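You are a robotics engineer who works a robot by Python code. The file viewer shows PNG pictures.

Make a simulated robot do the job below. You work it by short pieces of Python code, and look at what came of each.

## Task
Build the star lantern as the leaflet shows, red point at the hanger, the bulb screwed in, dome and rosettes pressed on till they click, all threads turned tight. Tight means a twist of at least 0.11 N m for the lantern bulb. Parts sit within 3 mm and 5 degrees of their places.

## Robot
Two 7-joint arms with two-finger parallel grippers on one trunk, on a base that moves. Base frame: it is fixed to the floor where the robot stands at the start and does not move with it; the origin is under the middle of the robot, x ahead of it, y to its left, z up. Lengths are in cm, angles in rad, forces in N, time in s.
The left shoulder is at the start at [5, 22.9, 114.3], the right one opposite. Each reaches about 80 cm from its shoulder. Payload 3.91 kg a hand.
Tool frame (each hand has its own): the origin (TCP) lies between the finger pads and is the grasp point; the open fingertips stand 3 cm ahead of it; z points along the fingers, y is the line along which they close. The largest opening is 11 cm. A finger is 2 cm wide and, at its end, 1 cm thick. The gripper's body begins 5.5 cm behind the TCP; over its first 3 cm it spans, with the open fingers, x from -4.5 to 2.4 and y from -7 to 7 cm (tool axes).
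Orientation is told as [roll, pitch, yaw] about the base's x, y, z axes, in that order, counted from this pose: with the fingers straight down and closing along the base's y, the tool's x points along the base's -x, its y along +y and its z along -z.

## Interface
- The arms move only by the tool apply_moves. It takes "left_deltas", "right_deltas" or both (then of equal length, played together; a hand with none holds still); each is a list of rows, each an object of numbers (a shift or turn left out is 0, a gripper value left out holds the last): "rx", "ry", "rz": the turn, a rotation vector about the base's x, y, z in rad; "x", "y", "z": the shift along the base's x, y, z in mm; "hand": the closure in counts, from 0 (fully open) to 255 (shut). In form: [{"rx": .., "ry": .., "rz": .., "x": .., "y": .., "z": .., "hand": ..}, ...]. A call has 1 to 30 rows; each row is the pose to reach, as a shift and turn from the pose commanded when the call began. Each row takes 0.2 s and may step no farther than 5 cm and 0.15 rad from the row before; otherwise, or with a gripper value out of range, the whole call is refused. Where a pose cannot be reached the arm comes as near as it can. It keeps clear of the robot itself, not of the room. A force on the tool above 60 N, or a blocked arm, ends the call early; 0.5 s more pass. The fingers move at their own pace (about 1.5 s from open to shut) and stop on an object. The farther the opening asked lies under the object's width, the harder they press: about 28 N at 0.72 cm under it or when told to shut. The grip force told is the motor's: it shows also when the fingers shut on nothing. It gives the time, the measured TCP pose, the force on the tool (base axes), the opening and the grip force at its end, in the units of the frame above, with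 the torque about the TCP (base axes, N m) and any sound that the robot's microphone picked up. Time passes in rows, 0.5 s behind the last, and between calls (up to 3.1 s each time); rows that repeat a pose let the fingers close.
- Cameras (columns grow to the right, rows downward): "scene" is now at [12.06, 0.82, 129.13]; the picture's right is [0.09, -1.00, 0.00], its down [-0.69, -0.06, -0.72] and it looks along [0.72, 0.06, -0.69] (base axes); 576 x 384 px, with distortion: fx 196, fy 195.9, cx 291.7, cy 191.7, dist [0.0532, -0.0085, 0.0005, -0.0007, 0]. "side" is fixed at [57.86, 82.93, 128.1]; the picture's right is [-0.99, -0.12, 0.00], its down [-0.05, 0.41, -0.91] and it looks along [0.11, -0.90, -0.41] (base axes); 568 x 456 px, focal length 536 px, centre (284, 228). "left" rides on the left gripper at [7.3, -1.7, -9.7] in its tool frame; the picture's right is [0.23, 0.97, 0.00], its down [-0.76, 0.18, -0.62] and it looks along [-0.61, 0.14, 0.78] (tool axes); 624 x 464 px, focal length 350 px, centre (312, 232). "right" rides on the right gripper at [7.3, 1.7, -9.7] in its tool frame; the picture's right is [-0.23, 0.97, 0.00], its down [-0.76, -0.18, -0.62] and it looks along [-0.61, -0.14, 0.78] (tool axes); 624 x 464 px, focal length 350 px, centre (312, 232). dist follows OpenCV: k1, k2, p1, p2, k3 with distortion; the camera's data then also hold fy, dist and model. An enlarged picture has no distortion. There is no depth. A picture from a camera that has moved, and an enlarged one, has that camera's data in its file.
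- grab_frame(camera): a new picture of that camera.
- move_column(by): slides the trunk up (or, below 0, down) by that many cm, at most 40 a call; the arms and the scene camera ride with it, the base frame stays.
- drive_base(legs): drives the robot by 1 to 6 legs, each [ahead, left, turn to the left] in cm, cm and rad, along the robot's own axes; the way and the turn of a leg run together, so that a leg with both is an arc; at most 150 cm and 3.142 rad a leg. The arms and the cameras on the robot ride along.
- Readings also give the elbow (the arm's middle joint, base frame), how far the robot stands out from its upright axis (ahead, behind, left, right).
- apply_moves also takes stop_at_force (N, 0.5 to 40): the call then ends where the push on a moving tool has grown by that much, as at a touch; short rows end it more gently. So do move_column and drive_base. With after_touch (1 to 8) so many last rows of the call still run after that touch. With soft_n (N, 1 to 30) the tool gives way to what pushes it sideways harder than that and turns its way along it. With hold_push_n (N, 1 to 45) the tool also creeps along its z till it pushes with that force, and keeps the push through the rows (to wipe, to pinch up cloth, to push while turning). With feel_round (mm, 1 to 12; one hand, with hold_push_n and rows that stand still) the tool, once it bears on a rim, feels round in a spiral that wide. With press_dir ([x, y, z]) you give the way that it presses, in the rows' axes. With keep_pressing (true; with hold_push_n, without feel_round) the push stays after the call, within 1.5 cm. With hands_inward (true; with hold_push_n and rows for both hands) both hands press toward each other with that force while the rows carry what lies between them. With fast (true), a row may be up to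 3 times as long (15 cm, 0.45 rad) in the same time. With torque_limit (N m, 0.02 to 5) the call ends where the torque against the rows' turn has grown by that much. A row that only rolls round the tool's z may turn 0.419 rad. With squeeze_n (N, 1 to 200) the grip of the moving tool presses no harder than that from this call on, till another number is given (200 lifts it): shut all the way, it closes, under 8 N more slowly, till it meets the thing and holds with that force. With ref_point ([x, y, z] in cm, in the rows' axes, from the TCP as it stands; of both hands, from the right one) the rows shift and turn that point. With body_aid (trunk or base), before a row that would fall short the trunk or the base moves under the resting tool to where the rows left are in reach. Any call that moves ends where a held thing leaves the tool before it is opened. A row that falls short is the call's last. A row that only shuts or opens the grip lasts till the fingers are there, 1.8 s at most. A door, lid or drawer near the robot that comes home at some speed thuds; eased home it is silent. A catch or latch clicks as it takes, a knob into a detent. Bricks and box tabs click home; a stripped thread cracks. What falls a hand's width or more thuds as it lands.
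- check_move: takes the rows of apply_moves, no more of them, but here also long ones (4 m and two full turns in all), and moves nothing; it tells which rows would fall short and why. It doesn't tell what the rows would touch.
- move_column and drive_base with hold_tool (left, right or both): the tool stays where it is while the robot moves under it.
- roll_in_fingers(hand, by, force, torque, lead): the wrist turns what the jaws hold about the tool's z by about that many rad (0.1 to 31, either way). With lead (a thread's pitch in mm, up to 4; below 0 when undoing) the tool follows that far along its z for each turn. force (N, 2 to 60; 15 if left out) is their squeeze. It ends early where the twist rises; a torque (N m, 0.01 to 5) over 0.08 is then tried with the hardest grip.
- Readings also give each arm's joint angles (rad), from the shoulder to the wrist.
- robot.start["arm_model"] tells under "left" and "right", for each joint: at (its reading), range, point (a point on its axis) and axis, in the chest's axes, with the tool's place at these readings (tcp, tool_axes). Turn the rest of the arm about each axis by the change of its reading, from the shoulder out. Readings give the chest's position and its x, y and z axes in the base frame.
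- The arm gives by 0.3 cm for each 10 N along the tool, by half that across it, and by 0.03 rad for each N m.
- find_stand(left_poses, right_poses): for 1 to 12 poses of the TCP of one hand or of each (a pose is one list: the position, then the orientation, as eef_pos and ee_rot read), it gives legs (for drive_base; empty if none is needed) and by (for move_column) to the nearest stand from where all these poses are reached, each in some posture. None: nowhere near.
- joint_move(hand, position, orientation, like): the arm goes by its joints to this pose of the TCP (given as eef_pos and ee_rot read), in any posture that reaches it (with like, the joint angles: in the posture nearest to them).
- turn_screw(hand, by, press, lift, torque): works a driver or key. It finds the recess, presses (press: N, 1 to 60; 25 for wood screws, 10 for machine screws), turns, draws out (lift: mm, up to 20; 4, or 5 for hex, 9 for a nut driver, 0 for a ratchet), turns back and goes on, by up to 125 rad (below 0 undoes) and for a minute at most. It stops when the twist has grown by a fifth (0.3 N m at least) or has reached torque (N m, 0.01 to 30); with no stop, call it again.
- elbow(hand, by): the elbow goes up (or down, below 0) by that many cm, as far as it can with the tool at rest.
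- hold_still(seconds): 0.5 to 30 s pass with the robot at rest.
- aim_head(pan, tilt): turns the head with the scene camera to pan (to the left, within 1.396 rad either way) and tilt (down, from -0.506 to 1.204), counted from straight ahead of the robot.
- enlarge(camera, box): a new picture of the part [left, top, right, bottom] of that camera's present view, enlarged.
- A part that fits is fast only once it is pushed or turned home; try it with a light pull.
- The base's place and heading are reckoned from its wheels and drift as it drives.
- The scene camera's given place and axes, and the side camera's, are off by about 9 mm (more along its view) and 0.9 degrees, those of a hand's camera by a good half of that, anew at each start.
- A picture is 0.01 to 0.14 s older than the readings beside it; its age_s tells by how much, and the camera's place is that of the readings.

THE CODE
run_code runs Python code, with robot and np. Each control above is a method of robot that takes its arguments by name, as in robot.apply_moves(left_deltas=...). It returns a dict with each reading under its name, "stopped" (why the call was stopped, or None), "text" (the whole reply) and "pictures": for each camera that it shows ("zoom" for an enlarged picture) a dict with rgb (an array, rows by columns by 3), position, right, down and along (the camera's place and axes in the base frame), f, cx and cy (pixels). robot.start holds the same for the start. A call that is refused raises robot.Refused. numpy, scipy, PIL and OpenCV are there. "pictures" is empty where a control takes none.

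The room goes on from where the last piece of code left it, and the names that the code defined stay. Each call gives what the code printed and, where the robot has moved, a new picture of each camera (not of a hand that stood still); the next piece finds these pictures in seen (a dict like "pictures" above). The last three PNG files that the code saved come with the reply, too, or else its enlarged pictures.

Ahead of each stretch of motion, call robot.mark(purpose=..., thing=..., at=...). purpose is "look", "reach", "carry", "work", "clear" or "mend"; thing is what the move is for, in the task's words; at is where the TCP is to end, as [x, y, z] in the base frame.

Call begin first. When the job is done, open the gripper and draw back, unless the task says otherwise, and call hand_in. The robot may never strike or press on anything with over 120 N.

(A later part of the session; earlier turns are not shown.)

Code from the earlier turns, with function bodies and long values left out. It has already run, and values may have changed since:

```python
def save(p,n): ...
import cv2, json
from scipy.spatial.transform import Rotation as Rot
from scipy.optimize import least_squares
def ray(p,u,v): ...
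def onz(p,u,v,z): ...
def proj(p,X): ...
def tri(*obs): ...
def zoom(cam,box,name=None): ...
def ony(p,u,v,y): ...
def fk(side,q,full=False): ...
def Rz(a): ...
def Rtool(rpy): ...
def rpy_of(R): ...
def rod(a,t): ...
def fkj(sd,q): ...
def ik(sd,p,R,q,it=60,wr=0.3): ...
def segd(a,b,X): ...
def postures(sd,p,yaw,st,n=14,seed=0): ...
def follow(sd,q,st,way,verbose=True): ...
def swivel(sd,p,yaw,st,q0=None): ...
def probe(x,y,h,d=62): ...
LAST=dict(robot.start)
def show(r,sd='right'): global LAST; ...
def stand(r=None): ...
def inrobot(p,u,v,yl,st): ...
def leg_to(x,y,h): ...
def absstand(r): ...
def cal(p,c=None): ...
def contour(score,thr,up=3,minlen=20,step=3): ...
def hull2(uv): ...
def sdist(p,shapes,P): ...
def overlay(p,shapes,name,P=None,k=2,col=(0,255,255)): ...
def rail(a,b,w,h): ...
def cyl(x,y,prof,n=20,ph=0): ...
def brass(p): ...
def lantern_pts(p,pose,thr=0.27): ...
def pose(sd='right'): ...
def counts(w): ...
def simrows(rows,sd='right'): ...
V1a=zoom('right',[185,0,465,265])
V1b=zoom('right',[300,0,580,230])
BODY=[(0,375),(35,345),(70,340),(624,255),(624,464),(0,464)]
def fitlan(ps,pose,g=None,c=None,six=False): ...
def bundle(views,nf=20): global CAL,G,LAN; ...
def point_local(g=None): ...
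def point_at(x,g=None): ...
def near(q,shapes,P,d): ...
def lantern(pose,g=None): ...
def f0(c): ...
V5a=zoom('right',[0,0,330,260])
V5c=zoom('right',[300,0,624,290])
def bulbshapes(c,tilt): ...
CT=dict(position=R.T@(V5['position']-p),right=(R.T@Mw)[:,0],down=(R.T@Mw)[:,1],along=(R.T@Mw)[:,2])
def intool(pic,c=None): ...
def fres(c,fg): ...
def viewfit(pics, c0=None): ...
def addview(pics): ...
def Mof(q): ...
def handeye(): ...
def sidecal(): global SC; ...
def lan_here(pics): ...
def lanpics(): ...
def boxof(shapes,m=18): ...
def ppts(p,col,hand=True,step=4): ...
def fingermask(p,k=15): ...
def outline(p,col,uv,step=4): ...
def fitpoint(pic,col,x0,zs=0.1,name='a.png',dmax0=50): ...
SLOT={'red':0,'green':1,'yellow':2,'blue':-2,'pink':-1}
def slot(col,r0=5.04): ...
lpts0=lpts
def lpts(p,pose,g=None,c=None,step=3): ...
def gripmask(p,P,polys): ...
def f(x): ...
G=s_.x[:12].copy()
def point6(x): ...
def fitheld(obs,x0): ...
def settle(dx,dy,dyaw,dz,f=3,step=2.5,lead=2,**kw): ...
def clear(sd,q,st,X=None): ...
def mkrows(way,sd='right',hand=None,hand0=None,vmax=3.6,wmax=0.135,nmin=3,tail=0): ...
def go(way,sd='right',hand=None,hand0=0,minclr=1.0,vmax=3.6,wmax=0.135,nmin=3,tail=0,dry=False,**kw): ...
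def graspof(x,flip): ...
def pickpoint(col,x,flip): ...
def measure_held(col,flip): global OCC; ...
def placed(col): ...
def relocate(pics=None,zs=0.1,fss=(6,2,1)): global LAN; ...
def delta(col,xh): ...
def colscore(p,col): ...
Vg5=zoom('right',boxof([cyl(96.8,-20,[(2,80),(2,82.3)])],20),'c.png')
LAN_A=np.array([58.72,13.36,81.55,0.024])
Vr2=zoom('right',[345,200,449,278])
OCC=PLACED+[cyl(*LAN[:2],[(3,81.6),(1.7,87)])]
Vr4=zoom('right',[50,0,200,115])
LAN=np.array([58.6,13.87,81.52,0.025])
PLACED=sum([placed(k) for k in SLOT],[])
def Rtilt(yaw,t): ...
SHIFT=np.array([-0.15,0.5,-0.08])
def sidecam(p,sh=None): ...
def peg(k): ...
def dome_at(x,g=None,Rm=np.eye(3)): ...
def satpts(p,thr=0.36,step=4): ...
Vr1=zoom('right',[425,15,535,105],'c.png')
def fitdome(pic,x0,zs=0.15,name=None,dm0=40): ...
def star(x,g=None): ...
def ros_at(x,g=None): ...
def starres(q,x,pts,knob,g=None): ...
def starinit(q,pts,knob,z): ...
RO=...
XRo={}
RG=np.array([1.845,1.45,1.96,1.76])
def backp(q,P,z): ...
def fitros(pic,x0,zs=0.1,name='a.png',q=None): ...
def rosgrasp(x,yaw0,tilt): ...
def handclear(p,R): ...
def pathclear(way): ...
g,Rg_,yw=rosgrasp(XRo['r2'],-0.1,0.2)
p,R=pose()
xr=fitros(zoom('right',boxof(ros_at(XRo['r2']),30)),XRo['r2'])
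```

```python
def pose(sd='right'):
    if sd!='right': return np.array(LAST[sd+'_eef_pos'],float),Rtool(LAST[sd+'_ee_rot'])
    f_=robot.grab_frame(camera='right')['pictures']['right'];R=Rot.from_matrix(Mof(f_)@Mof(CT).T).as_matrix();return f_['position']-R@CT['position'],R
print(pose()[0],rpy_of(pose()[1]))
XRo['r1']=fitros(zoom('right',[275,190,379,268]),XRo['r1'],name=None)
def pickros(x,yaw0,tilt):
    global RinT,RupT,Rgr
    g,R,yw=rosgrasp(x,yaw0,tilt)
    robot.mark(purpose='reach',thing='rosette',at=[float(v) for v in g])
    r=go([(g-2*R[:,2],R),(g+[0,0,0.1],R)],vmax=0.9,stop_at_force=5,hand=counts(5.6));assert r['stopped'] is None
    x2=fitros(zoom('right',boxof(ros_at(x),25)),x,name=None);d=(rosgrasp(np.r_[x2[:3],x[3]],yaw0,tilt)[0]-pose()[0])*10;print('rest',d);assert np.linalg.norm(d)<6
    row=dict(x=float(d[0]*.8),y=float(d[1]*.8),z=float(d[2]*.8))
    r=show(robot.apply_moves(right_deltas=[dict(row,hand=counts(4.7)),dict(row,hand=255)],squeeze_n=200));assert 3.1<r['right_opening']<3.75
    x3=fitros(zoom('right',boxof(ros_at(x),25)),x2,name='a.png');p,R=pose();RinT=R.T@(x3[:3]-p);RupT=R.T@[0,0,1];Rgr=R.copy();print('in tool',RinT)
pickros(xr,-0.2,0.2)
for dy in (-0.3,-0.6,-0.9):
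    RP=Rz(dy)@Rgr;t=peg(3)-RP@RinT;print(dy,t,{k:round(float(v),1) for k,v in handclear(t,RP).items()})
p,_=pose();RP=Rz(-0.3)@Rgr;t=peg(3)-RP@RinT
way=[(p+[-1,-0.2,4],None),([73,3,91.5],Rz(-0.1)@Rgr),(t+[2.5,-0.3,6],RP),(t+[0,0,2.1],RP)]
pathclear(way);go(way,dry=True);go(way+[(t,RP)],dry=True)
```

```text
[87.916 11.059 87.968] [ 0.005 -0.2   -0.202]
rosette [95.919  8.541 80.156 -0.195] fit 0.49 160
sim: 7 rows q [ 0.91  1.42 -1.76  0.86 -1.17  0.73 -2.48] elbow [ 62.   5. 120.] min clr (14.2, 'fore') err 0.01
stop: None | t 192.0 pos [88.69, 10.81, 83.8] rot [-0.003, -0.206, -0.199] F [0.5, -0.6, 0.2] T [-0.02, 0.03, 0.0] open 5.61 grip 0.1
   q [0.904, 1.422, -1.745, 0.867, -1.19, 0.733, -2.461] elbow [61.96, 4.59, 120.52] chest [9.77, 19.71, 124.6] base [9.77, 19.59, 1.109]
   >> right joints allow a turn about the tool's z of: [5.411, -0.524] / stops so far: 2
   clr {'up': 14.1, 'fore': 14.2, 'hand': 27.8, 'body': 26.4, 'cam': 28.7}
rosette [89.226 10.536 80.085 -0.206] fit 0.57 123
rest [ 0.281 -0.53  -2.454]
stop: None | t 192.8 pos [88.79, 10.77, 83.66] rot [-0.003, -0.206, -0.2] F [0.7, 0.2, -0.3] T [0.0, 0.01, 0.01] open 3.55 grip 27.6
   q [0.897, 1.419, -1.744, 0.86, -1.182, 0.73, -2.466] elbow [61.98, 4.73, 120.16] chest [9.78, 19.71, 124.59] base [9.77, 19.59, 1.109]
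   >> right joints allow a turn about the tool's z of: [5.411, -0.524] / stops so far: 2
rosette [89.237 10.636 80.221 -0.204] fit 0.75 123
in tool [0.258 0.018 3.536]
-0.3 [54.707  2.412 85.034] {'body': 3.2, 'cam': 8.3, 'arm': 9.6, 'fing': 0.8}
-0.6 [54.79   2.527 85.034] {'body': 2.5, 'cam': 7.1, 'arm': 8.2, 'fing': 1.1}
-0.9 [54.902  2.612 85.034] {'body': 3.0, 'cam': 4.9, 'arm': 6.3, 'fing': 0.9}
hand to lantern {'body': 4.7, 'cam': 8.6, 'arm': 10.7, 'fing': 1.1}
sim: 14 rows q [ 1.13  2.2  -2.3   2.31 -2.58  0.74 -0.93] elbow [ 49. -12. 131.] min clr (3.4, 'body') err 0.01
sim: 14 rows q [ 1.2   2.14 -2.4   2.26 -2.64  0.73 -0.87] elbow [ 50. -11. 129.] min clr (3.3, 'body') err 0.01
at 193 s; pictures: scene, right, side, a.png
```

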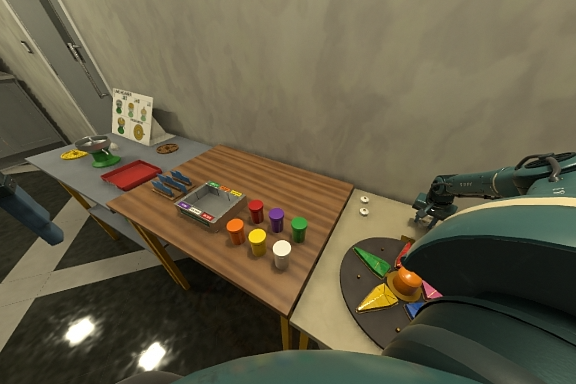

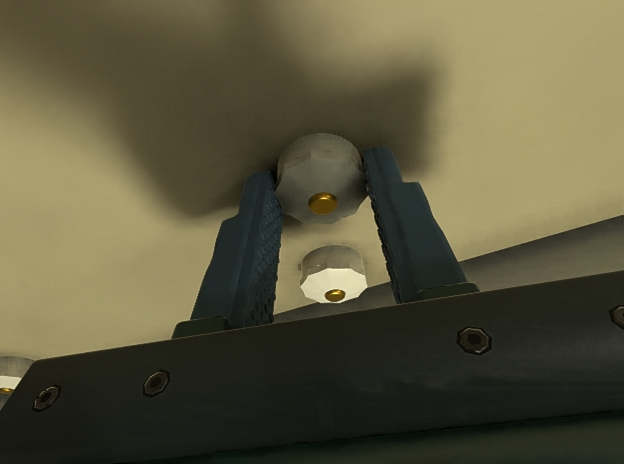

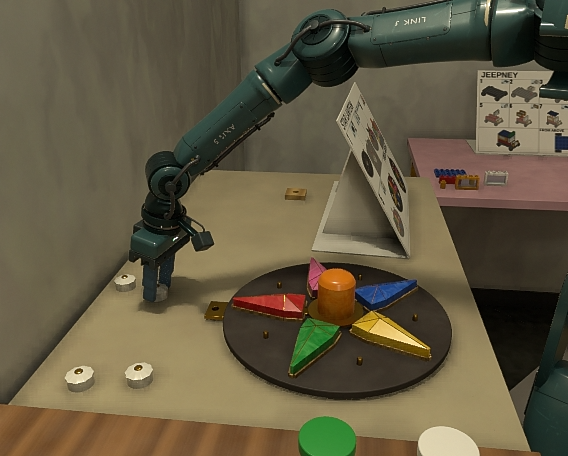

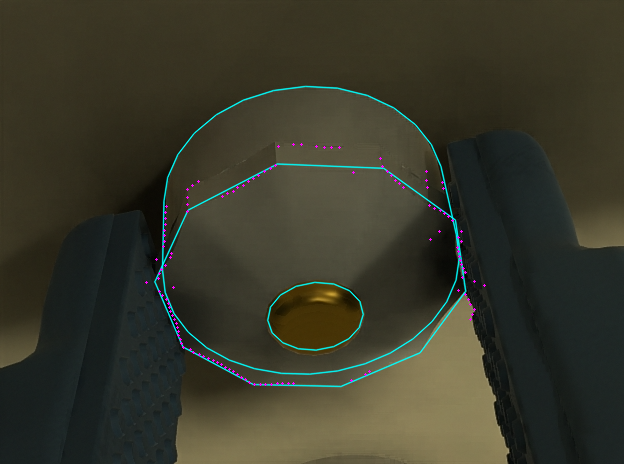

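```python
def pegshape(X): return [cyl(X[0],X[1],[(0.40,X[2]),(0.40,X[2]+0.72),(0.27,X[2]+0.98)],20)]
def fitpeg(pic,X0,q=None,zs=0.1,name=None):
    q=q or cal(pic);a=brass(pic);sc=(a[...,0]-a[...,2])/(a.sum(2)+10);u=proj(q,X0+[0,0,.5])[0];px=q['f']/((X0-q['position'])@q['along'])
    bg=np.median(sc[max(0,int(u[1]-px)):int(u[1]+px),max(0,int(u[0]-1.5*px)):int(u[0]+1.5*px)]);P=contour(sc,bg+0.15,step=2);x=np.array(X0,float)
    for dm,fs in ((0.6*px,8),(0.1*px,1)):
        Q=near(q,pegshape(x),P,dm);s_=least_squares(lambda x:np.r_[sdist(q,pegshape(x),Q),(x[2]-X0[2])/zs*30],x,loss='soft_l1',f_scale=fs);x=s_.x
    print('peg',x,'fit %.2f'%np.median(np.abs(s_.fun)),len(Q));return x
def measure_ros(k):
    p,R=pose();x0=np.r_[p+R@RinT,0];pic=zoom('right',boxof(ros_at(x0)+pegshape(peg(k)),22));x=fitros(pic,x0,zs=0.03,name=None);X=fitpeg(pic,peg(k))
    overlay(cal(pic),ros_at(x)+pegshape(X),'a.png',k=1)
    f_=robot.grab_frame(camera='side')['pictures']['side'];u,v=proj(sidecam(f_),peg(k)+[0,0,2])[0];sp=zoom('side',[u-47,v-38,u+48,v+38])
    try:
        Xs=fitpeg(sp,peg(k),q=sidecam(sp));overlay(sidecam(sp,SHIFT+X-Xs),ros_at(x)+pegshape(X),'b.png',k=1)
    except Exception as e: save(sp,'b.png');print(e)
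    d=X-x[:3];print('in tool',R.T@(x[:3]-p),'move',d);return d
RP=Rz(-0.65)@Rgr;t=peg(3)-RP@RinT;p,_=pose()
robot.mark(purpose='carry',thing='rosette',at=[float(v) for v in t])
way=[(p+[-1,-0.2,4],None),([73,3.5,91.5],Rz(-0.3)@Rgr),(t+[2.5,-0.3,6],RP),(t+[0,0,2.1],RP)]
pathclear(way);r=go(way,vmax=3.3);d=measure_ros(3)
```

```text
hand to lantern {'body': 4.0, 'cam': 8.3, 'arm': 9.5, 'fing': 1.1}
sim: 15 rows q [ 1.06  2.13 -2.23  2.3  -2.48  0.78 -0.58] elbow [ 51. -10. 131.] min clr (4.6, 'body') err 0.00
stop: None | t 196.2 pos [54.71, 2.54, 86.93] rot [-0.007, -0.205, -0.852] F [-0.5, -0.8, 0.0] T [0.01, 0.0, -0.02] open 3.55 grip 28.5
   q [1.096, 2.145, -2.251, 2.297, -2.466, 0.794, -0.62] elbow [49.95, -11.21, 130.38] chest [9.73, 19.54, 124.67] base [9.77, 19.59, 1.109]
   >> right joints allow a turn about the tool's z of: [4.189, -3.142] / stops so far: 2
   clr {'up': 20.8, 'fore': 10.0, 'hand': 8.4, 'body': 5.0, 'cam': 18.6}
rosette [55.023  1.973 83.51  -0.225] fit 0.50 158
peg [55.128  2.198 81.52 ] fit 0.00 0
peg [55.255  2.521 81.52 ] fit 1.17 23
in tool [0.253 0.021 3.543] move [ 0.105  0.225 -1.99 ]
at 196 s; pictures: scene, right, side, a.png, b.png
```

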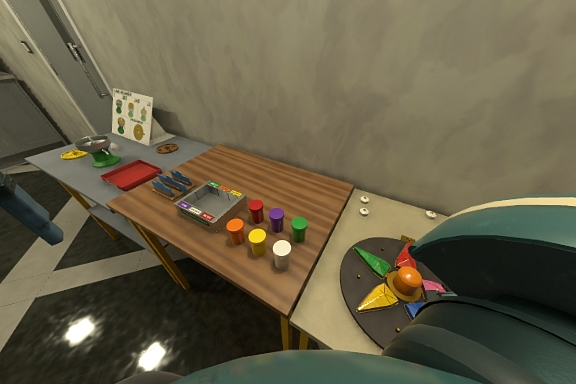

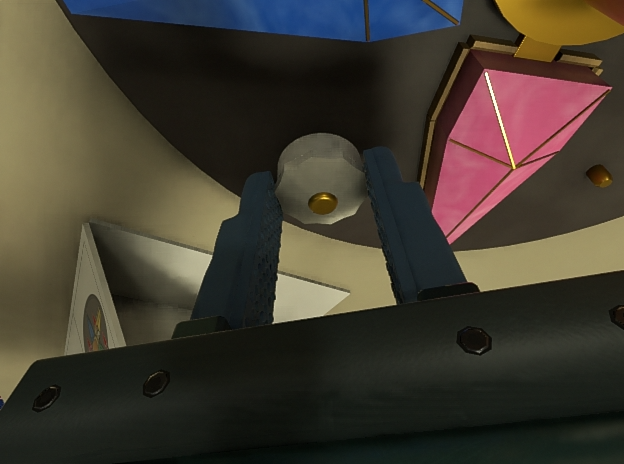

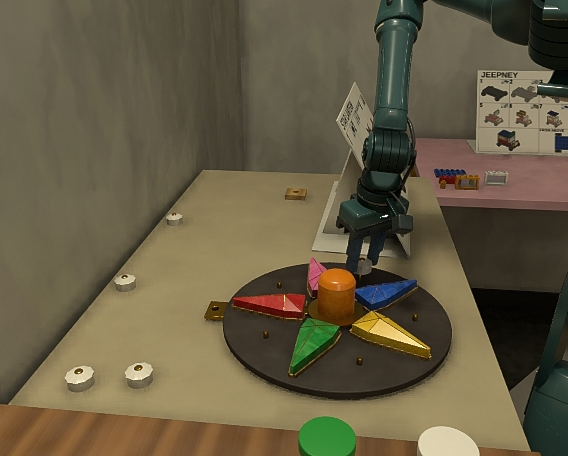

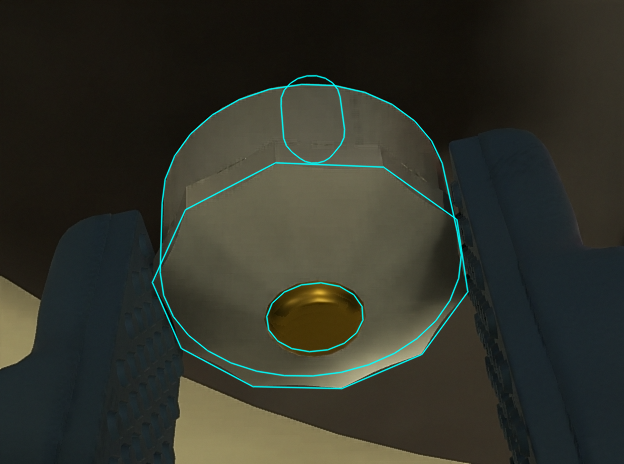

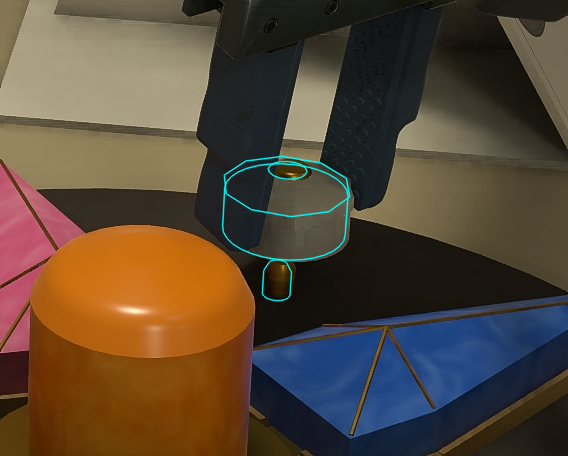

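```python
def disc(L,r=None):
    r=RDISC if r is None else r;return [cyl(L[0],L[1],[(r,L[2]-0.1)],180)]
def rimpts(p,L,r,q=None):
    q=q or cal(p);a=brass(p);I=np.log(a[...,0]+10);ph=np.arange(240)*2*np.pi/240;rr=np.linspace(r-0.7,r+0.7,57)
    X=np.stack([L[0]+rr[None]*np.cos(ph)[:,None],L[1]+rr[None]*np.sin(ph)[:,None],np.full((240,57),L[2]-0.1)],2);uv=proj(q,X.reshape(-1,3)).reshape(240,57,2).astype(np.float32);h,w=I.shape
    ok=((X[:,0]-q['position'])@q['along']>2)&(uv[...,0].min(1)>2)&(uv[...,1].min(1)>2)&(uv[...,0].max(1)<w-2)&(uv[...,1].max(1)<h-2)&(np.sum((X[:,28,:2]-q['position'][:2])*np.stack([np.cos(ph),np.sin(ph)],1),1)>2)
    S=cv2.remap(a[...,0],uv[...,0]-.5,uv[...,1]-.5,cv2.INTER_LINEAR);g_=S[:,2:]-S[:,:-2];j=g_.argmax(1)+1;ok&=(S[:,-1]>S[:,0]*1.35)
    P=uv[np.arange(240),j][ok].astype(float)
    if len(P)==0:return P
    P=P[~fingermask(p,25)[1][P[:,1].astype(int),P[:,0].astype(int)]];P=P[gripmask(p,P,[BODY])]
    if OCC and len(P):P=P[sdist(q,OCC,P)>8]
    return P
OCC=[];L0=np.array([58.731,13.288,81.558,0.024]);LANB=LAN.copy()
for pics in ([V1a,V1b],[V5a,V5c]):
    LAN=L0;c_=viewfit(pics)[0]
    for p_ in pics:
        P=rimpts(p_,L0,17.2,cal(p_,c_));rr=np.hypot(*(backp(cal(p_,c_),P,L0[2]-0.1)[:,:2]-L0[:2]).T);print(len(P),np.percentile(rr,[15,50,85]))
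LAN=LANB
```

```text
115 [17.4   17.45  17.525]
34 [17.425 17.475 17.5  ]
24 [17.475 17.5   17.5  ]
25 [17.425 17.425 17.45 ]
at 196 s; pictures: none, as the robot has not moved
```

```python
RDISC=17.46;DONE=[]
def lpts(p,pose,g=None,c=None,step=3):
    try: P=lpts0(p,pose,g,c,step)
    except Exception: return np.zeros((0,2))
    if OCC and len(P): q=cal(p,c);P=P[sdist(q,OCC,P)>q['f']*0.15/np.linalg.norm(q['position']-pose[:3])]
    return P
def relocate2(pics=None,fss=(5,2,1)):
    global LAN
    pics=pics or [zoom('right',[0,0,330,330]),zoom('right',[300,0,624,300])];x=LAN.copy();qs=[cal(p_) for p_ in pics];L0=LAN.copy()
    for fs in fss:
        sh=lantern(x);Ps=[lpts(p_,x,step=3) for p_ in pics];Ps=[near(q,sh,P,fs*4) if len(P) else P for q,P in zip(qs,Ps)];Rs=[rimpts(p_,x,RDISC) for p_ in pics]
        def f(x):
            sh=lantern(x);return np.concatenate([sdist(q,sh,P) for q,P in zip(qs,Ps) if len(P)]+[np.tile(sdist(q,disc(x),P),2) for q,P in zip(qs,Rs) if len(P)]+[np.full(16,(x[2]-81.53)/0.2*fs),np.full(16,(x[3]-L0[3])/0.015*fs)])
        s_=least_squares(f,x,loss='cauchy',f_scale=fs,x_scale=[1,1,1,.1],max_nfev=25);x=s_.x
    LAN=x;print('LAN',LAN,'fit %.2f'%np.median(np.abs(s_.fun)),[len(P) for P in Ps],[len(P) for P in Rs])
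def measure_ros(k):
    global OCC,PLACED
    p,R=pose();x0=np.r_[p+R@RinT,0];x=fitros(zoom('right',boxof(ros_at(x0),22)),x0,zs=0.03,name=None)
    PLACED=sum([placed(c_) for c_ in SLOT],[]);f_=robot.grab_frame(camera='right')['pictures']['right'];q=cal(f_)
    OCC=[V for V in PLACED+dome_at(LAN[:3]+[0,0,0.45])+ros_at(x)+sum([ros_at(np.r_[peg(j),0]) for j in DONE],[]) if ((V-q['position'])@q['along']).min()>0.5]
    relocate2();X=peg(k);overlay(q,lantern(LAN)+ros_at(x)+[v[None]+np.array([[0,0,0],[.02,0,0],[0,.02,0]]) for v in disc(LAN)[0] if (v-q['position'])@q['along']>2],'a.png')
    s_=robot.grab_frame(camera='side')['pictures']['side'];u,v=proj(sidecam(s_),X+[0,0,2])[0];sp=zoom('side',[u-47,v-38,u+48,v+38])
    a=LAN_A[3]+np.pi/5+k*2*np.pi/5;XA=LAN_A[:3]+G[9]*np.array([np.cos(a),np.sin(a),0]);overlay(sidecam(sp,X-XA),ros_at(x)[:1]+pegshape(X),'b.png')
    d=X-x[:3];print('in tool',R.T@(x[:3]-p),'move',d);return d
def disc(L,r=None):
    r=RDISC if r is None else r;V=cyl(L[0],L[1],[(r,L[2]-0.1)],180);return [V[(V-QH['position'])@QH['along']>1.5]]
QH=cal(robot.grab_frame(camera='right')['pictures']['right'])
d=measure_ros(3)
```

```text
rosette [55.022  1.973 83.51  -0.224] fit 0.59 159
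LAN [58.663 13.647 81.569  0.025] fit 0.10 [0, 0] [33, 34]
in tool [0.254 0.021 3.543] move [ 0.168  0.002 -1.941]
at 196 s; pictures: a.png, b.png
```

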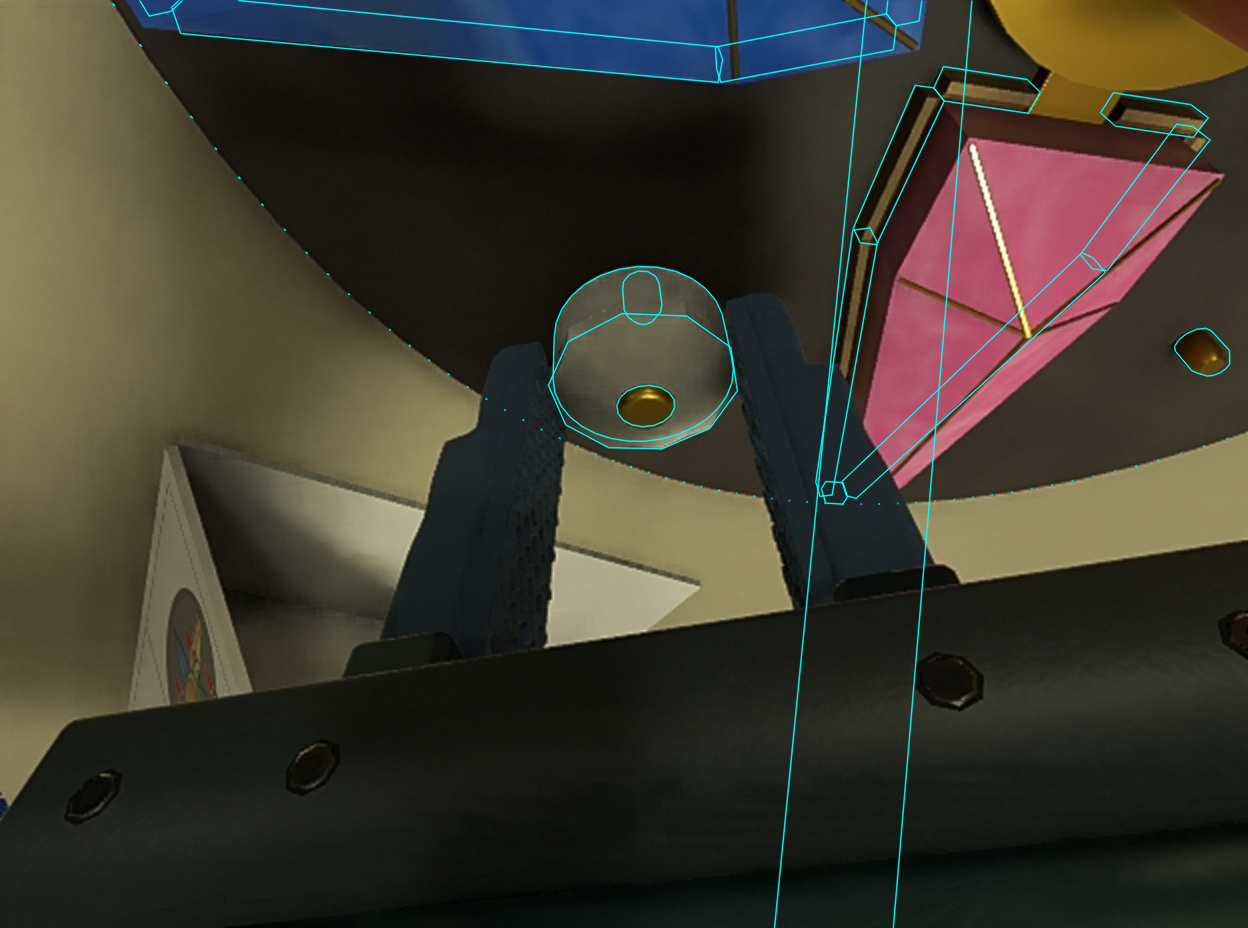

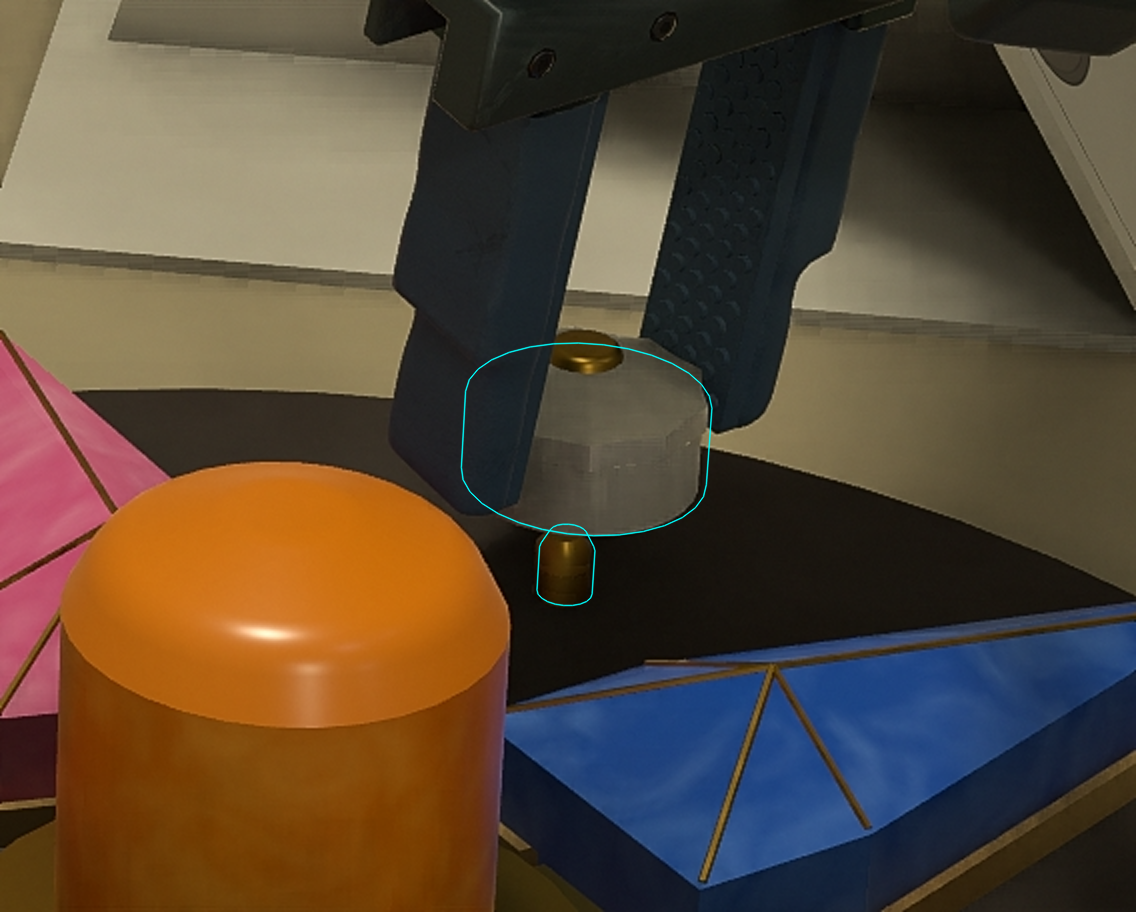

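```python
sdist0=sdist
def sdist(p,shapes,P): return sdist0(p,[V for V in shapes if len(V)>2 and ((V-p['position'])@p['along']).min()>0.5],P)
overlay0=overlay
def overlay(p,shapes,name,P=None,k=2,col=(0,255,255)): overlay0(p,[V for V in shapes if ((V-p['position'])@p['along']).min()>0.5],name,P,k,col)
def sideros(k,name='b.png'):
    s_=robot.grab_frame(camera='side')['pictures']['side'];u,v=proj(sidecam(s_),peg(k)+[0,0,1.5])[0];zoom('side',[u-47,v-38,u+48,v+38],name)
    p,R=pose();print('rosette bottom over peg foot',p+R@RinT-peg(k))
r=settle(0.12,-0.03,0,2.2,f=3,step=2.2)
sideros(3);zoom('right',[240,110,410,240],'a.png')
```

```text
stop: stopped in row 10 (right hand): the force on the tool changed by as much as was asked; the commanded pose now lies on the row's line, as far along as the tool got | t 198.7 pos [54.93, 2.55, 85.19] rot [-0.007, -0.203, -0.85] F [-0.4, 1.1, 0.3] T [-0.04, -0.01, 0.02] open 3.55 grip 28.3
   q [1.134, 2.087, -2.321, 2.248, -2.512, 0.773, -0.565] elbow [51.5, -10.3, 128.9] chest [9.71, 19.54, 124.66] base [9.77, 19.59, 1.109]
   >> right joints allow a turn about the tool's z of: [4.189, -3.142] / stops so far: 2 / stopped in row 10 (right hand): the force on the tool changed by as much as was asked; the commanded pose now lies on the row's line, as far along as the tool got
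rosette bottom over peg foot [-0.018 -0.067  0.091]
at 199 s; pictures: scene, right, side, b.png, a.png
```

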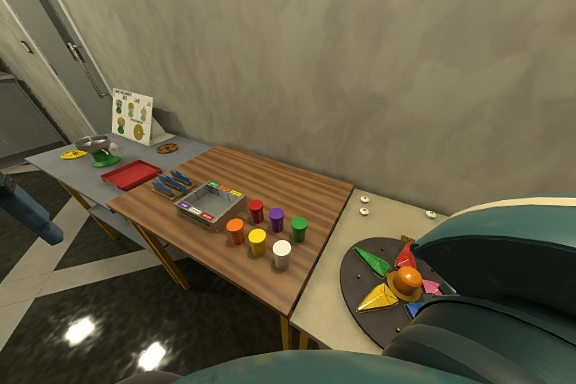

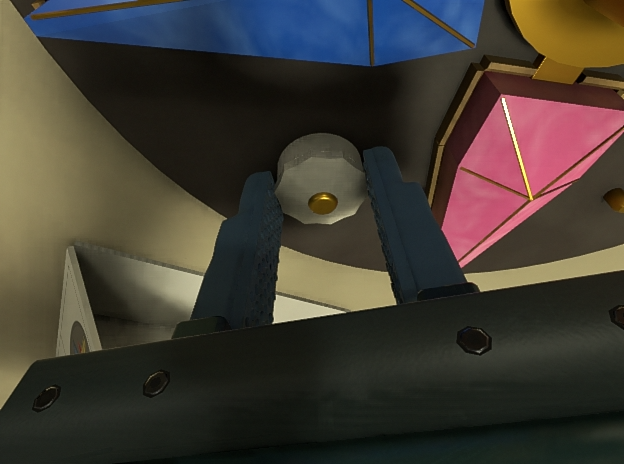

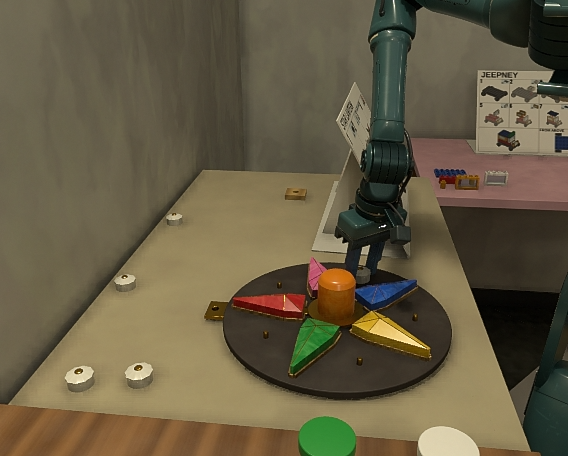

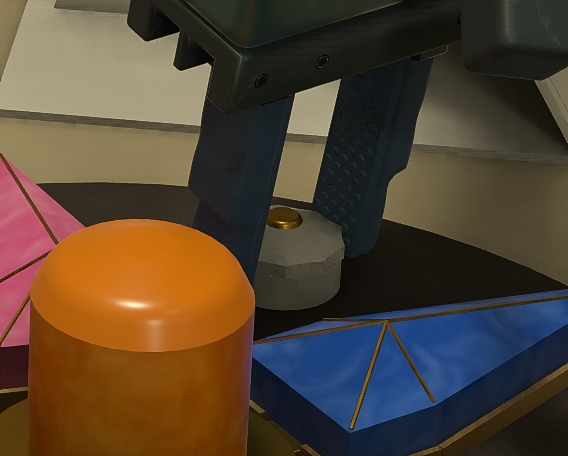

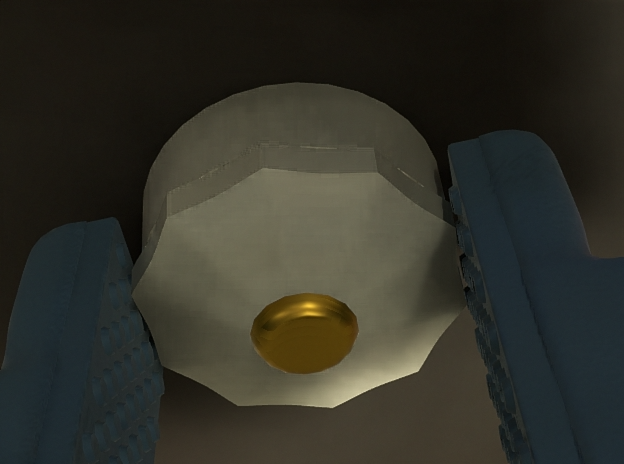

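```python
def pressros(k,F=18):
    p,_=pose();robot.mark(purpose='work',thing='rosette',at=[float(p[0]),float(p[1]),float(p[2]-0.15)])
    r=show(robot.apply_moves(right_deltas=[{} for _ in range(5)],hold_push_n=F,press_dir=[0,0,-1]));sideros(k,'a.png')
    if 'snap' not in r['text'] and 'click' not in r['text']: return False
    z=(r['right_contact_force'][2]+2.8)/KZ
    r=show(robot.apply_moves(right_deltas=[dict(z=z*0.45),dict(z=z*0.85),dict(z=z),dict(z=z),dict(z=z)]));sideros(k,'b.png');return True
KZ=2.9
print(pressros(3))
```

```text
stop: None | t 200.0 pos [54.74, 2.51, 85.08] rot [-0.004, -0.209, -0.853] F [1.8, -0.9, 18.3] T [0.01, -0.14, 0.04] open 3.55 grip 27.8
   q [1.141, 2.08, -2.334, 2.244, -2.525, 0.777, -0.548] elbow [51.17, -10.21, 129.12] chest [9.67, 19.65, 124.55] base [9.77, 19.59, 1.109]
   >> right joints allow a turn about the tool's z of: [4.189, -3.142] / heard: snap / stops so far: 2
rosette bottom over peg foot [-0.031  0.164  0.07 ]
stop: None | t 201.1 pos [54.97, 2.39, 85.09] rot [-0.005, -0.202, -0.85] F [-0.3, -1.1, -6.6] T [0.01, -0.02, 0.07] open 3.55 grip 27.7
   q [1.131, 2.084, -2.321, 2.244, -2.515, 0.77, -0.56] elbow [51.25, -10.3, 129.31] chest [9.79, 19.53, 124.41] base [9.77, 19.59, 1.109]
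   >> right joints allow a turn about the tool's z of: [4.189, -3.142] / stops so far: 2
rosette bottom over peg foot [0.06  0.095 0.023]
True
at 201 s; pictures: scene, side, a.png, b.png
```

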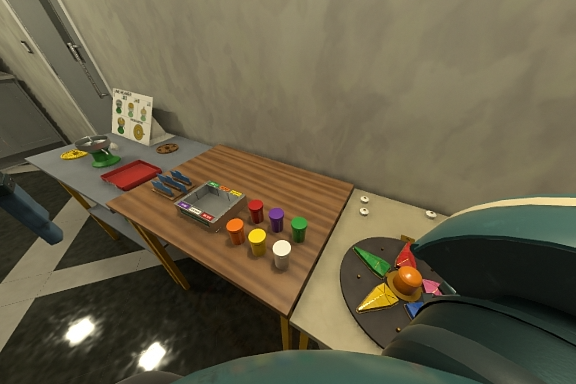

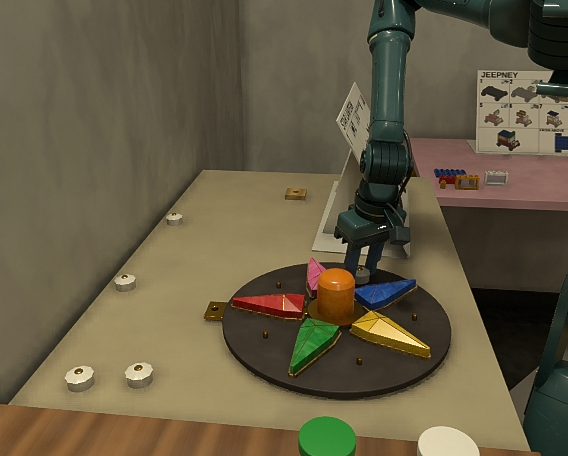

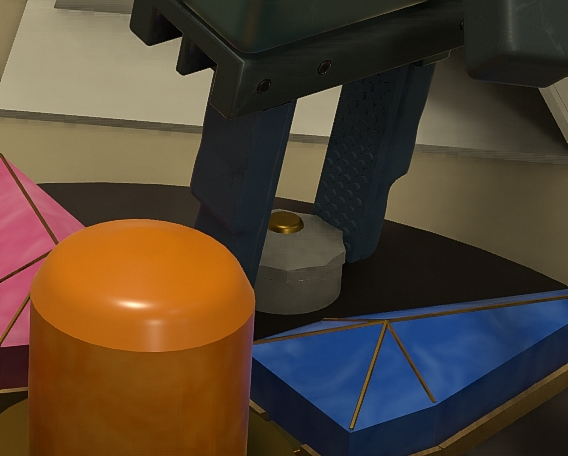

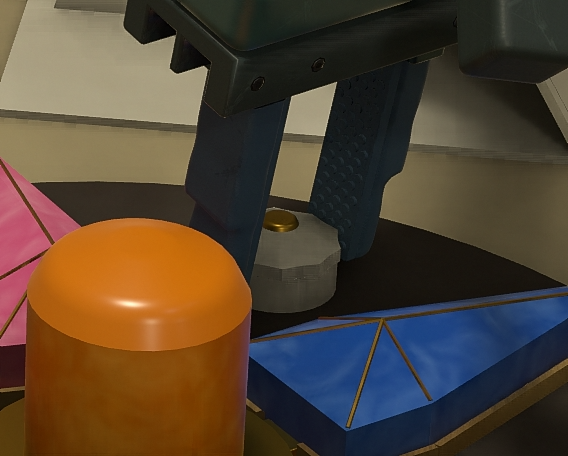

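```python
KZ=3.4
def release_to(k,x,yaw0,tilt,via):
    DONE.append(k);p,R=pose();g,Rg_,yw=rosgrasp(x,yaw0,tilt);print(g,yw)
    way=[(p+[0,0,4.5],None)]+via+[(g-4.5*Rg_[:,2],Rg_)];pathclear(way);go(way+[(g,Rg_)],dry=True)
    robot.mark(purpose='clear',thing='rosette',at=[float(v) for v in p+[0,0,4.5]]);z=min(0,LAST['right_contact_force'][2]/KZ)
    show(robot.apply_moves(right_deltas=[dict(z=z),dict(z=z,hand=counts(4.8))]))
    robot.mark(purpose='reach',thing='rosette',at=[float(v) for v in g])
    go(way,hand=counts(6),hand0=3)
    xr=fitros(zoom('right',boxof(ros_at(x),35)),x);zoom('side',[215,235,460,400],'b.png');return xr
xr=release_to(3,XRo['r1'],-0.1,0.5,[([64,3,93],Rtilt(-0.65,0.27)),([80,7,93],Rtilt(-0.35,0.42))])
```

```text
[94.797  8.763 83.618] -0.19527762690478062
hand to lantern {'body': 2.9, 'cam': 7.2, 'arm': 8.4, 'fing': 1.1}
sim: 16 rows q [ 0.75  1.33 -1.64  0.69 -1.38  0.5  -2.35] elbow [ 62.   6. 118.] min clr (4.7, 'body') err 0.01
stop: None | t 201.8 pos [54.92, 2.49, 84.97] rot [-0.004, -0.202, -0.85] F [0.7, -0.1, -0.3] T [0.03, -0.02, -0.01] open 4.78 grip 0.1
   q [1.133, 2.084, -2.327, 2.244, -2.522, 0.768, -0.555] elbow [51.36, -10.48, 128.99] chest [9.76, 19.56, 124.43] base [9.77, 19.6, 1.109]
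   >> right joints allow a turn about the tool's z of: [4.189, -3.142] / stops so far: 2
sim: 14 rows q [ 0.84  1.52 -1.63  1.01 -1.68  0.56 -2.07] elbow [ 61.   2. 122.] min clr (4.7, 'body') err 0.01
stop: None | t 205.1 pos [92.83, 9.31, 87.4] rot [-0.006, -0.499, -0.197] F [0.2, -0.6, 0.0] T [0.02, 0.03, 0.01] open 5.93 grip 0.1
   q [0.81, 1.513, -1.595, 1.007, -1.684, 0.569, -2.072] elbow [60.81, 2.52, 121.7] chest [9.75, 19.56, 124.39] base [9.77, 19.59, 1.109]
   >> right joints allow a turn about the tool's z of: [5.061, -0.873] / stops so far: 2
   clr {'up': 13.7, 'fore': 13.4, 'hand': 26.4, 'body': 27.9, 'cam': 28.7}
rosette [95.836  8.316 80.157 -0.198] fit 0.32 160
at 205 s; pictures: scene, right, side, a.png, b.png
```

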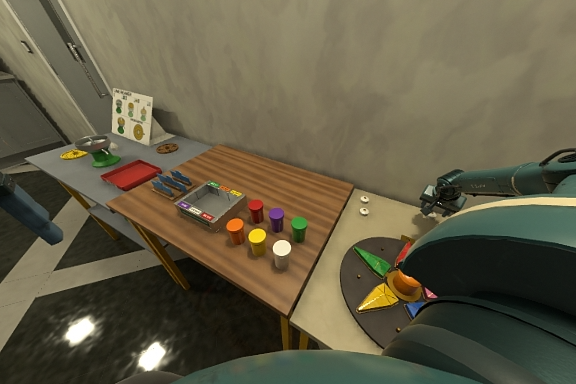

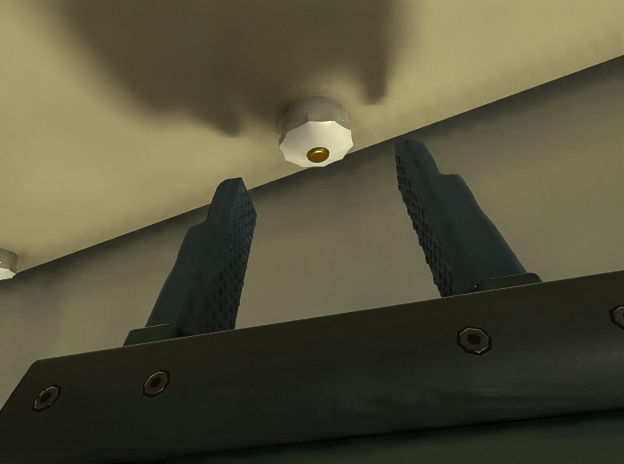

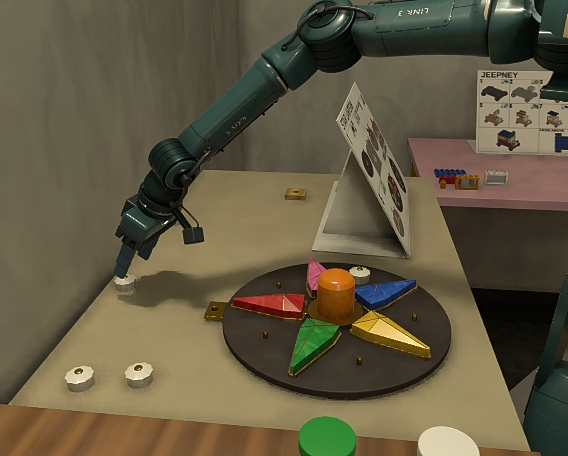

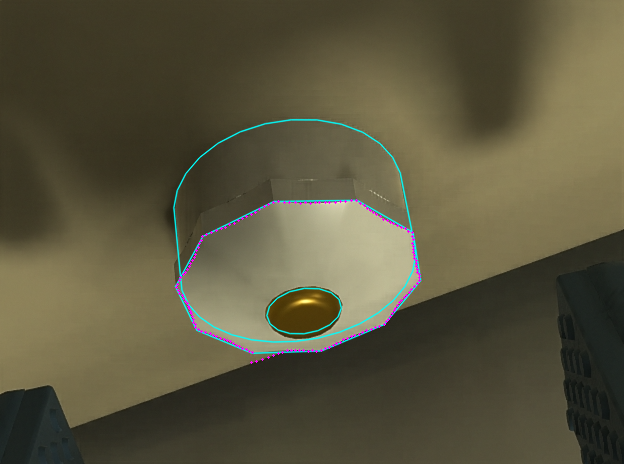

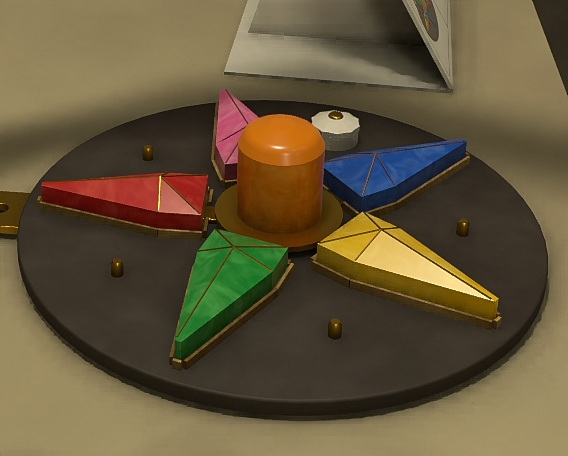

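```python
LAN_A[0]+=0.09
def measure_ros2(k):
    global QH
    QH=cal(robot.grab_frame(camera='right')['pictures']['right']);return measure_ros(k)
pickros(xr,-0.2,0.5)
LAN[:2]=[58.7,13.8]
p,_=pose();RP=Rz(-0.1)@Rgr;t=peg(0)-RP@RinT;print({k:round(float(v),1) for k,v in handclear(t,RP).items()})
way=[(p+[-1.2,0.4,3.5],None),([79,18,90.5],Rz(-0.06)@Rgr),(t+[1.5,-0.2,5.5],RP),(t+[0,0,2.1],RP)]
m=pathclear(way+[(t,RP)]);assert min(m['body'],m['cam'],m['arm'])>1.2;go(way+[(t,RP)],dry=True)
robot.mark(purpose='carry',thing='rosette',at=[float(v) for v in t])
r=go(way,vmax=3.2);d=measure_ros2(0)
```

```text
sim: 7 rows q [ 0.73  1.34 -1.59  0.71 -1.42  0.51 -2.33] elbow [ 62.   6. 118.] min clr (13.2, 'up') err 0.01
stop: None | t 207.2 pos [94.63, 8.89, 83.65] rot [-0.003, -0.498, -0.189] F [0.1, 0.2, 0.4] T [0.04, -0.03, 0.0] open 5.65 grip 0.1
   q [0.723, 1.344, -1.581, 0.714, -1.431, 0.504, -2.325] elbow [61.56, 5.7, 118.06] chest [9.75, 19.57, 124.39] base [9.77, 19.59, 1.109]
   >> right joints allow a turn about the tool's z of: [5.411, -0.698] / stops so far: 2
   clr {'up': 13.2, 'fore': 13.4, 'hand': 28.0, 'body': 28.8, 'cam': 29.0}
rosette [95.923  8.415 80.15  -0.198] fit 0.39 139
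rest [ 1.378 -1.844 -1.526]
stop: None | t 207.9 pos [94.7, 8.65, 83.45] rot [-0.003, -0.498, -0.189] F [0.1, 0.3, -0.3] T [0.0, -0.03, 0.0] open 3.56 grip 28.3
   q [0.712, 1.333, -1.574, 0.691, -1.407, 0.503, -2.353] elbow [61.76, 5.9, 117.41] chest [9.75, 19.56, 124.39] base [9.77, 19.59, 1.109]
   >> right joints allow a turn about the tool's z of: [5.411, -0.698] / stops so far: 2
rosette [95.851  8.458 80.163 -0.2  ] fit 0.74 140
in tool [0.588 0.016 3.501]
{'body': 0.9, 'cam': 6.7, 'arm': 8.1, 'fing': 1.0}
hand to lantern {'body': 0.9, 'cam': 6.7, 'arm': 8.1, 'fing': 1.0}
Traceback (most recent call last):
  File "code93", line 10, in <module>
    m=pathclear(way+[(t,RP)]);assert min(m['body'],m['cam'],m['arm'])>1.2;go(way+[(t,RP)],dry=True)
                                     ^^^^^^^^^^^^^^^^^^^^^^^^^^^^^^^^^^^^
AssertionError
at 208 s; pictures: scene, right, side, a.png
```

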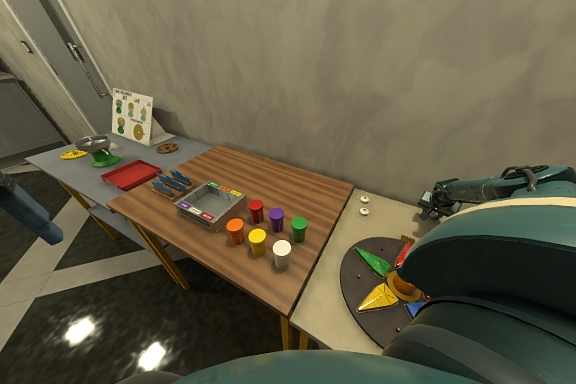

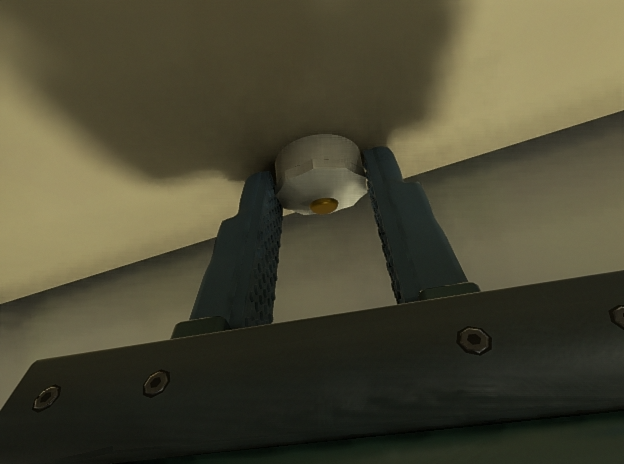

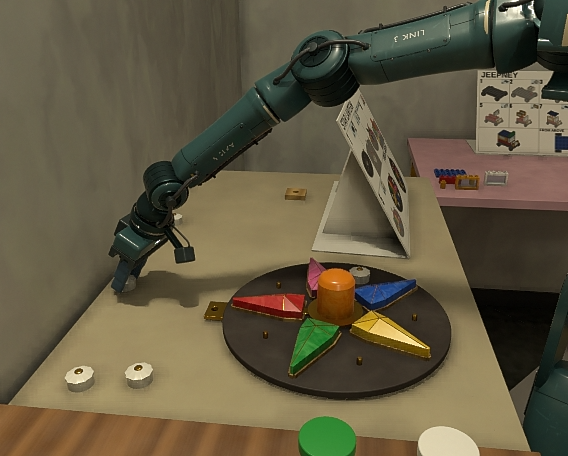

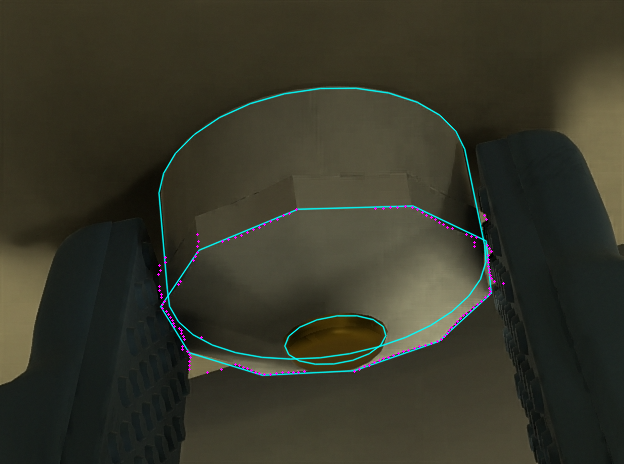

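```python
for dy in (-0.4,-0.6,-0.8,-1.0):
    RP=Rz(dy)@Rgr;t=peg(0)-RP@RinT;print(dy,{k:round(float(v),1) for k,v in handclear(t,RP).items()})
p,_=pose();RP=Rz(-0.7)@Rgr;t=peg(0)-RP@RinT
way=[(p+[-1.2,0.4,3.5],None),([79,18,90.5],Rz(-0.4)@Rgr),(t+[1.5,-0.2,5.5],RP),(t+[0,0,2.1],RP)]
m=pathclear(way+[(t,RP)]);assert min(m['body'],m['cam'],m['arm'])>1.2;go(way+[(t,RP)],dry=True)
robot.mark(purpose='carry',thing='rosette',at=[float(v) for v in t])
r=go(way,vmax=3.2);d=measure_ros2(0)
```

```text
-0.4 {'body': 2.3, 'cam': 6.5, 'arm': 8.3, 'fing': 0.9}
-0.6 {'body': 3.4, 'cam': 5.9, 'arm': 7.9, 'fing': 0.7}
-0.8 {'body': 4.3, 'cam': 6.0, 'arm': 7.8, 'fing': 0.6}
-1.0 {'body': 4.6, 'cam': 6.7, 'arm': 8.1, 'fing': 0.9}
hand to lantern {'body': 3.9, 'cam': 5.9, 'arm': 7.8, 'fing': 0.5}
sim: 12 rows q [ 0.87  1.4  -1.58  1.82 -2.19  1.37 -0.49] elbow [ 62.   5. 120.] min clr (13.3, 'up') err 0.01
sim: 13 rows q [ 0.9   1.44 -1.55  1.87 -2.17  1.42 -0.51] elbow [ 62.   5. 121.] min clr (13.3, 'up') err 0.01
stop: None | t 210.9 pos [67.59, 22.19, 87.21] rot [0.0, -0.502, -0.895] F [0.4, 0.0, -1.0] T [0.0, 0.0, -0.01] open 3.56 grip 27.9
   q [0.934, 1.436, -1.588, 1.88, -2.166, 1.417, -0.496] elbow [61.93, 4.49, 120.84] chest [9.9, 19.68, 124.63] base [9.77, 19.59, 1.109]
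   >> right joints allow a turn about the tool's z of: [3.491, -2.443] / stops so far: 2
   clr {'up': 14.6, 'fore': 15.1, 'hand': 31.2, 'body': 27.3, 'cam': 40.6}
Traceback (most recent call last):
  File "code94", line 8, in <module>
    r=go(way,vmax=3.2);d=measure_ros2(0)
                         ~~~~~~~~~~~~^^^
  File "code93", line 5, in measure_ros2
    QH=cal(robot.grab_frame(camera='right')['pictures']['right']);return measure_ros(k)
                                                                         ~~~~~~~~~~~^^^
  File "code89", line 19, in measure_ros
    p,R=pose();x0=np.r_[p+R@RinT,0];x=fitros(zoom('right',boxof(ros_at(x0),22)),x0,zs=0.03,name=None)
                                      ~~~~~~^^^^^^^^^^^^^^^^^^^^^^^^^^^^^^^^^^^^^^^^^^^^^^^^^^^^^^^^^
  File "code85", line 11, in fitros
    assert best is not None,'no knob'
           ^^^^^^^^^^^^^^^^
AssertionError: no knob
at 211 s; pictures: scene, right, side, 540_zoom.png
```

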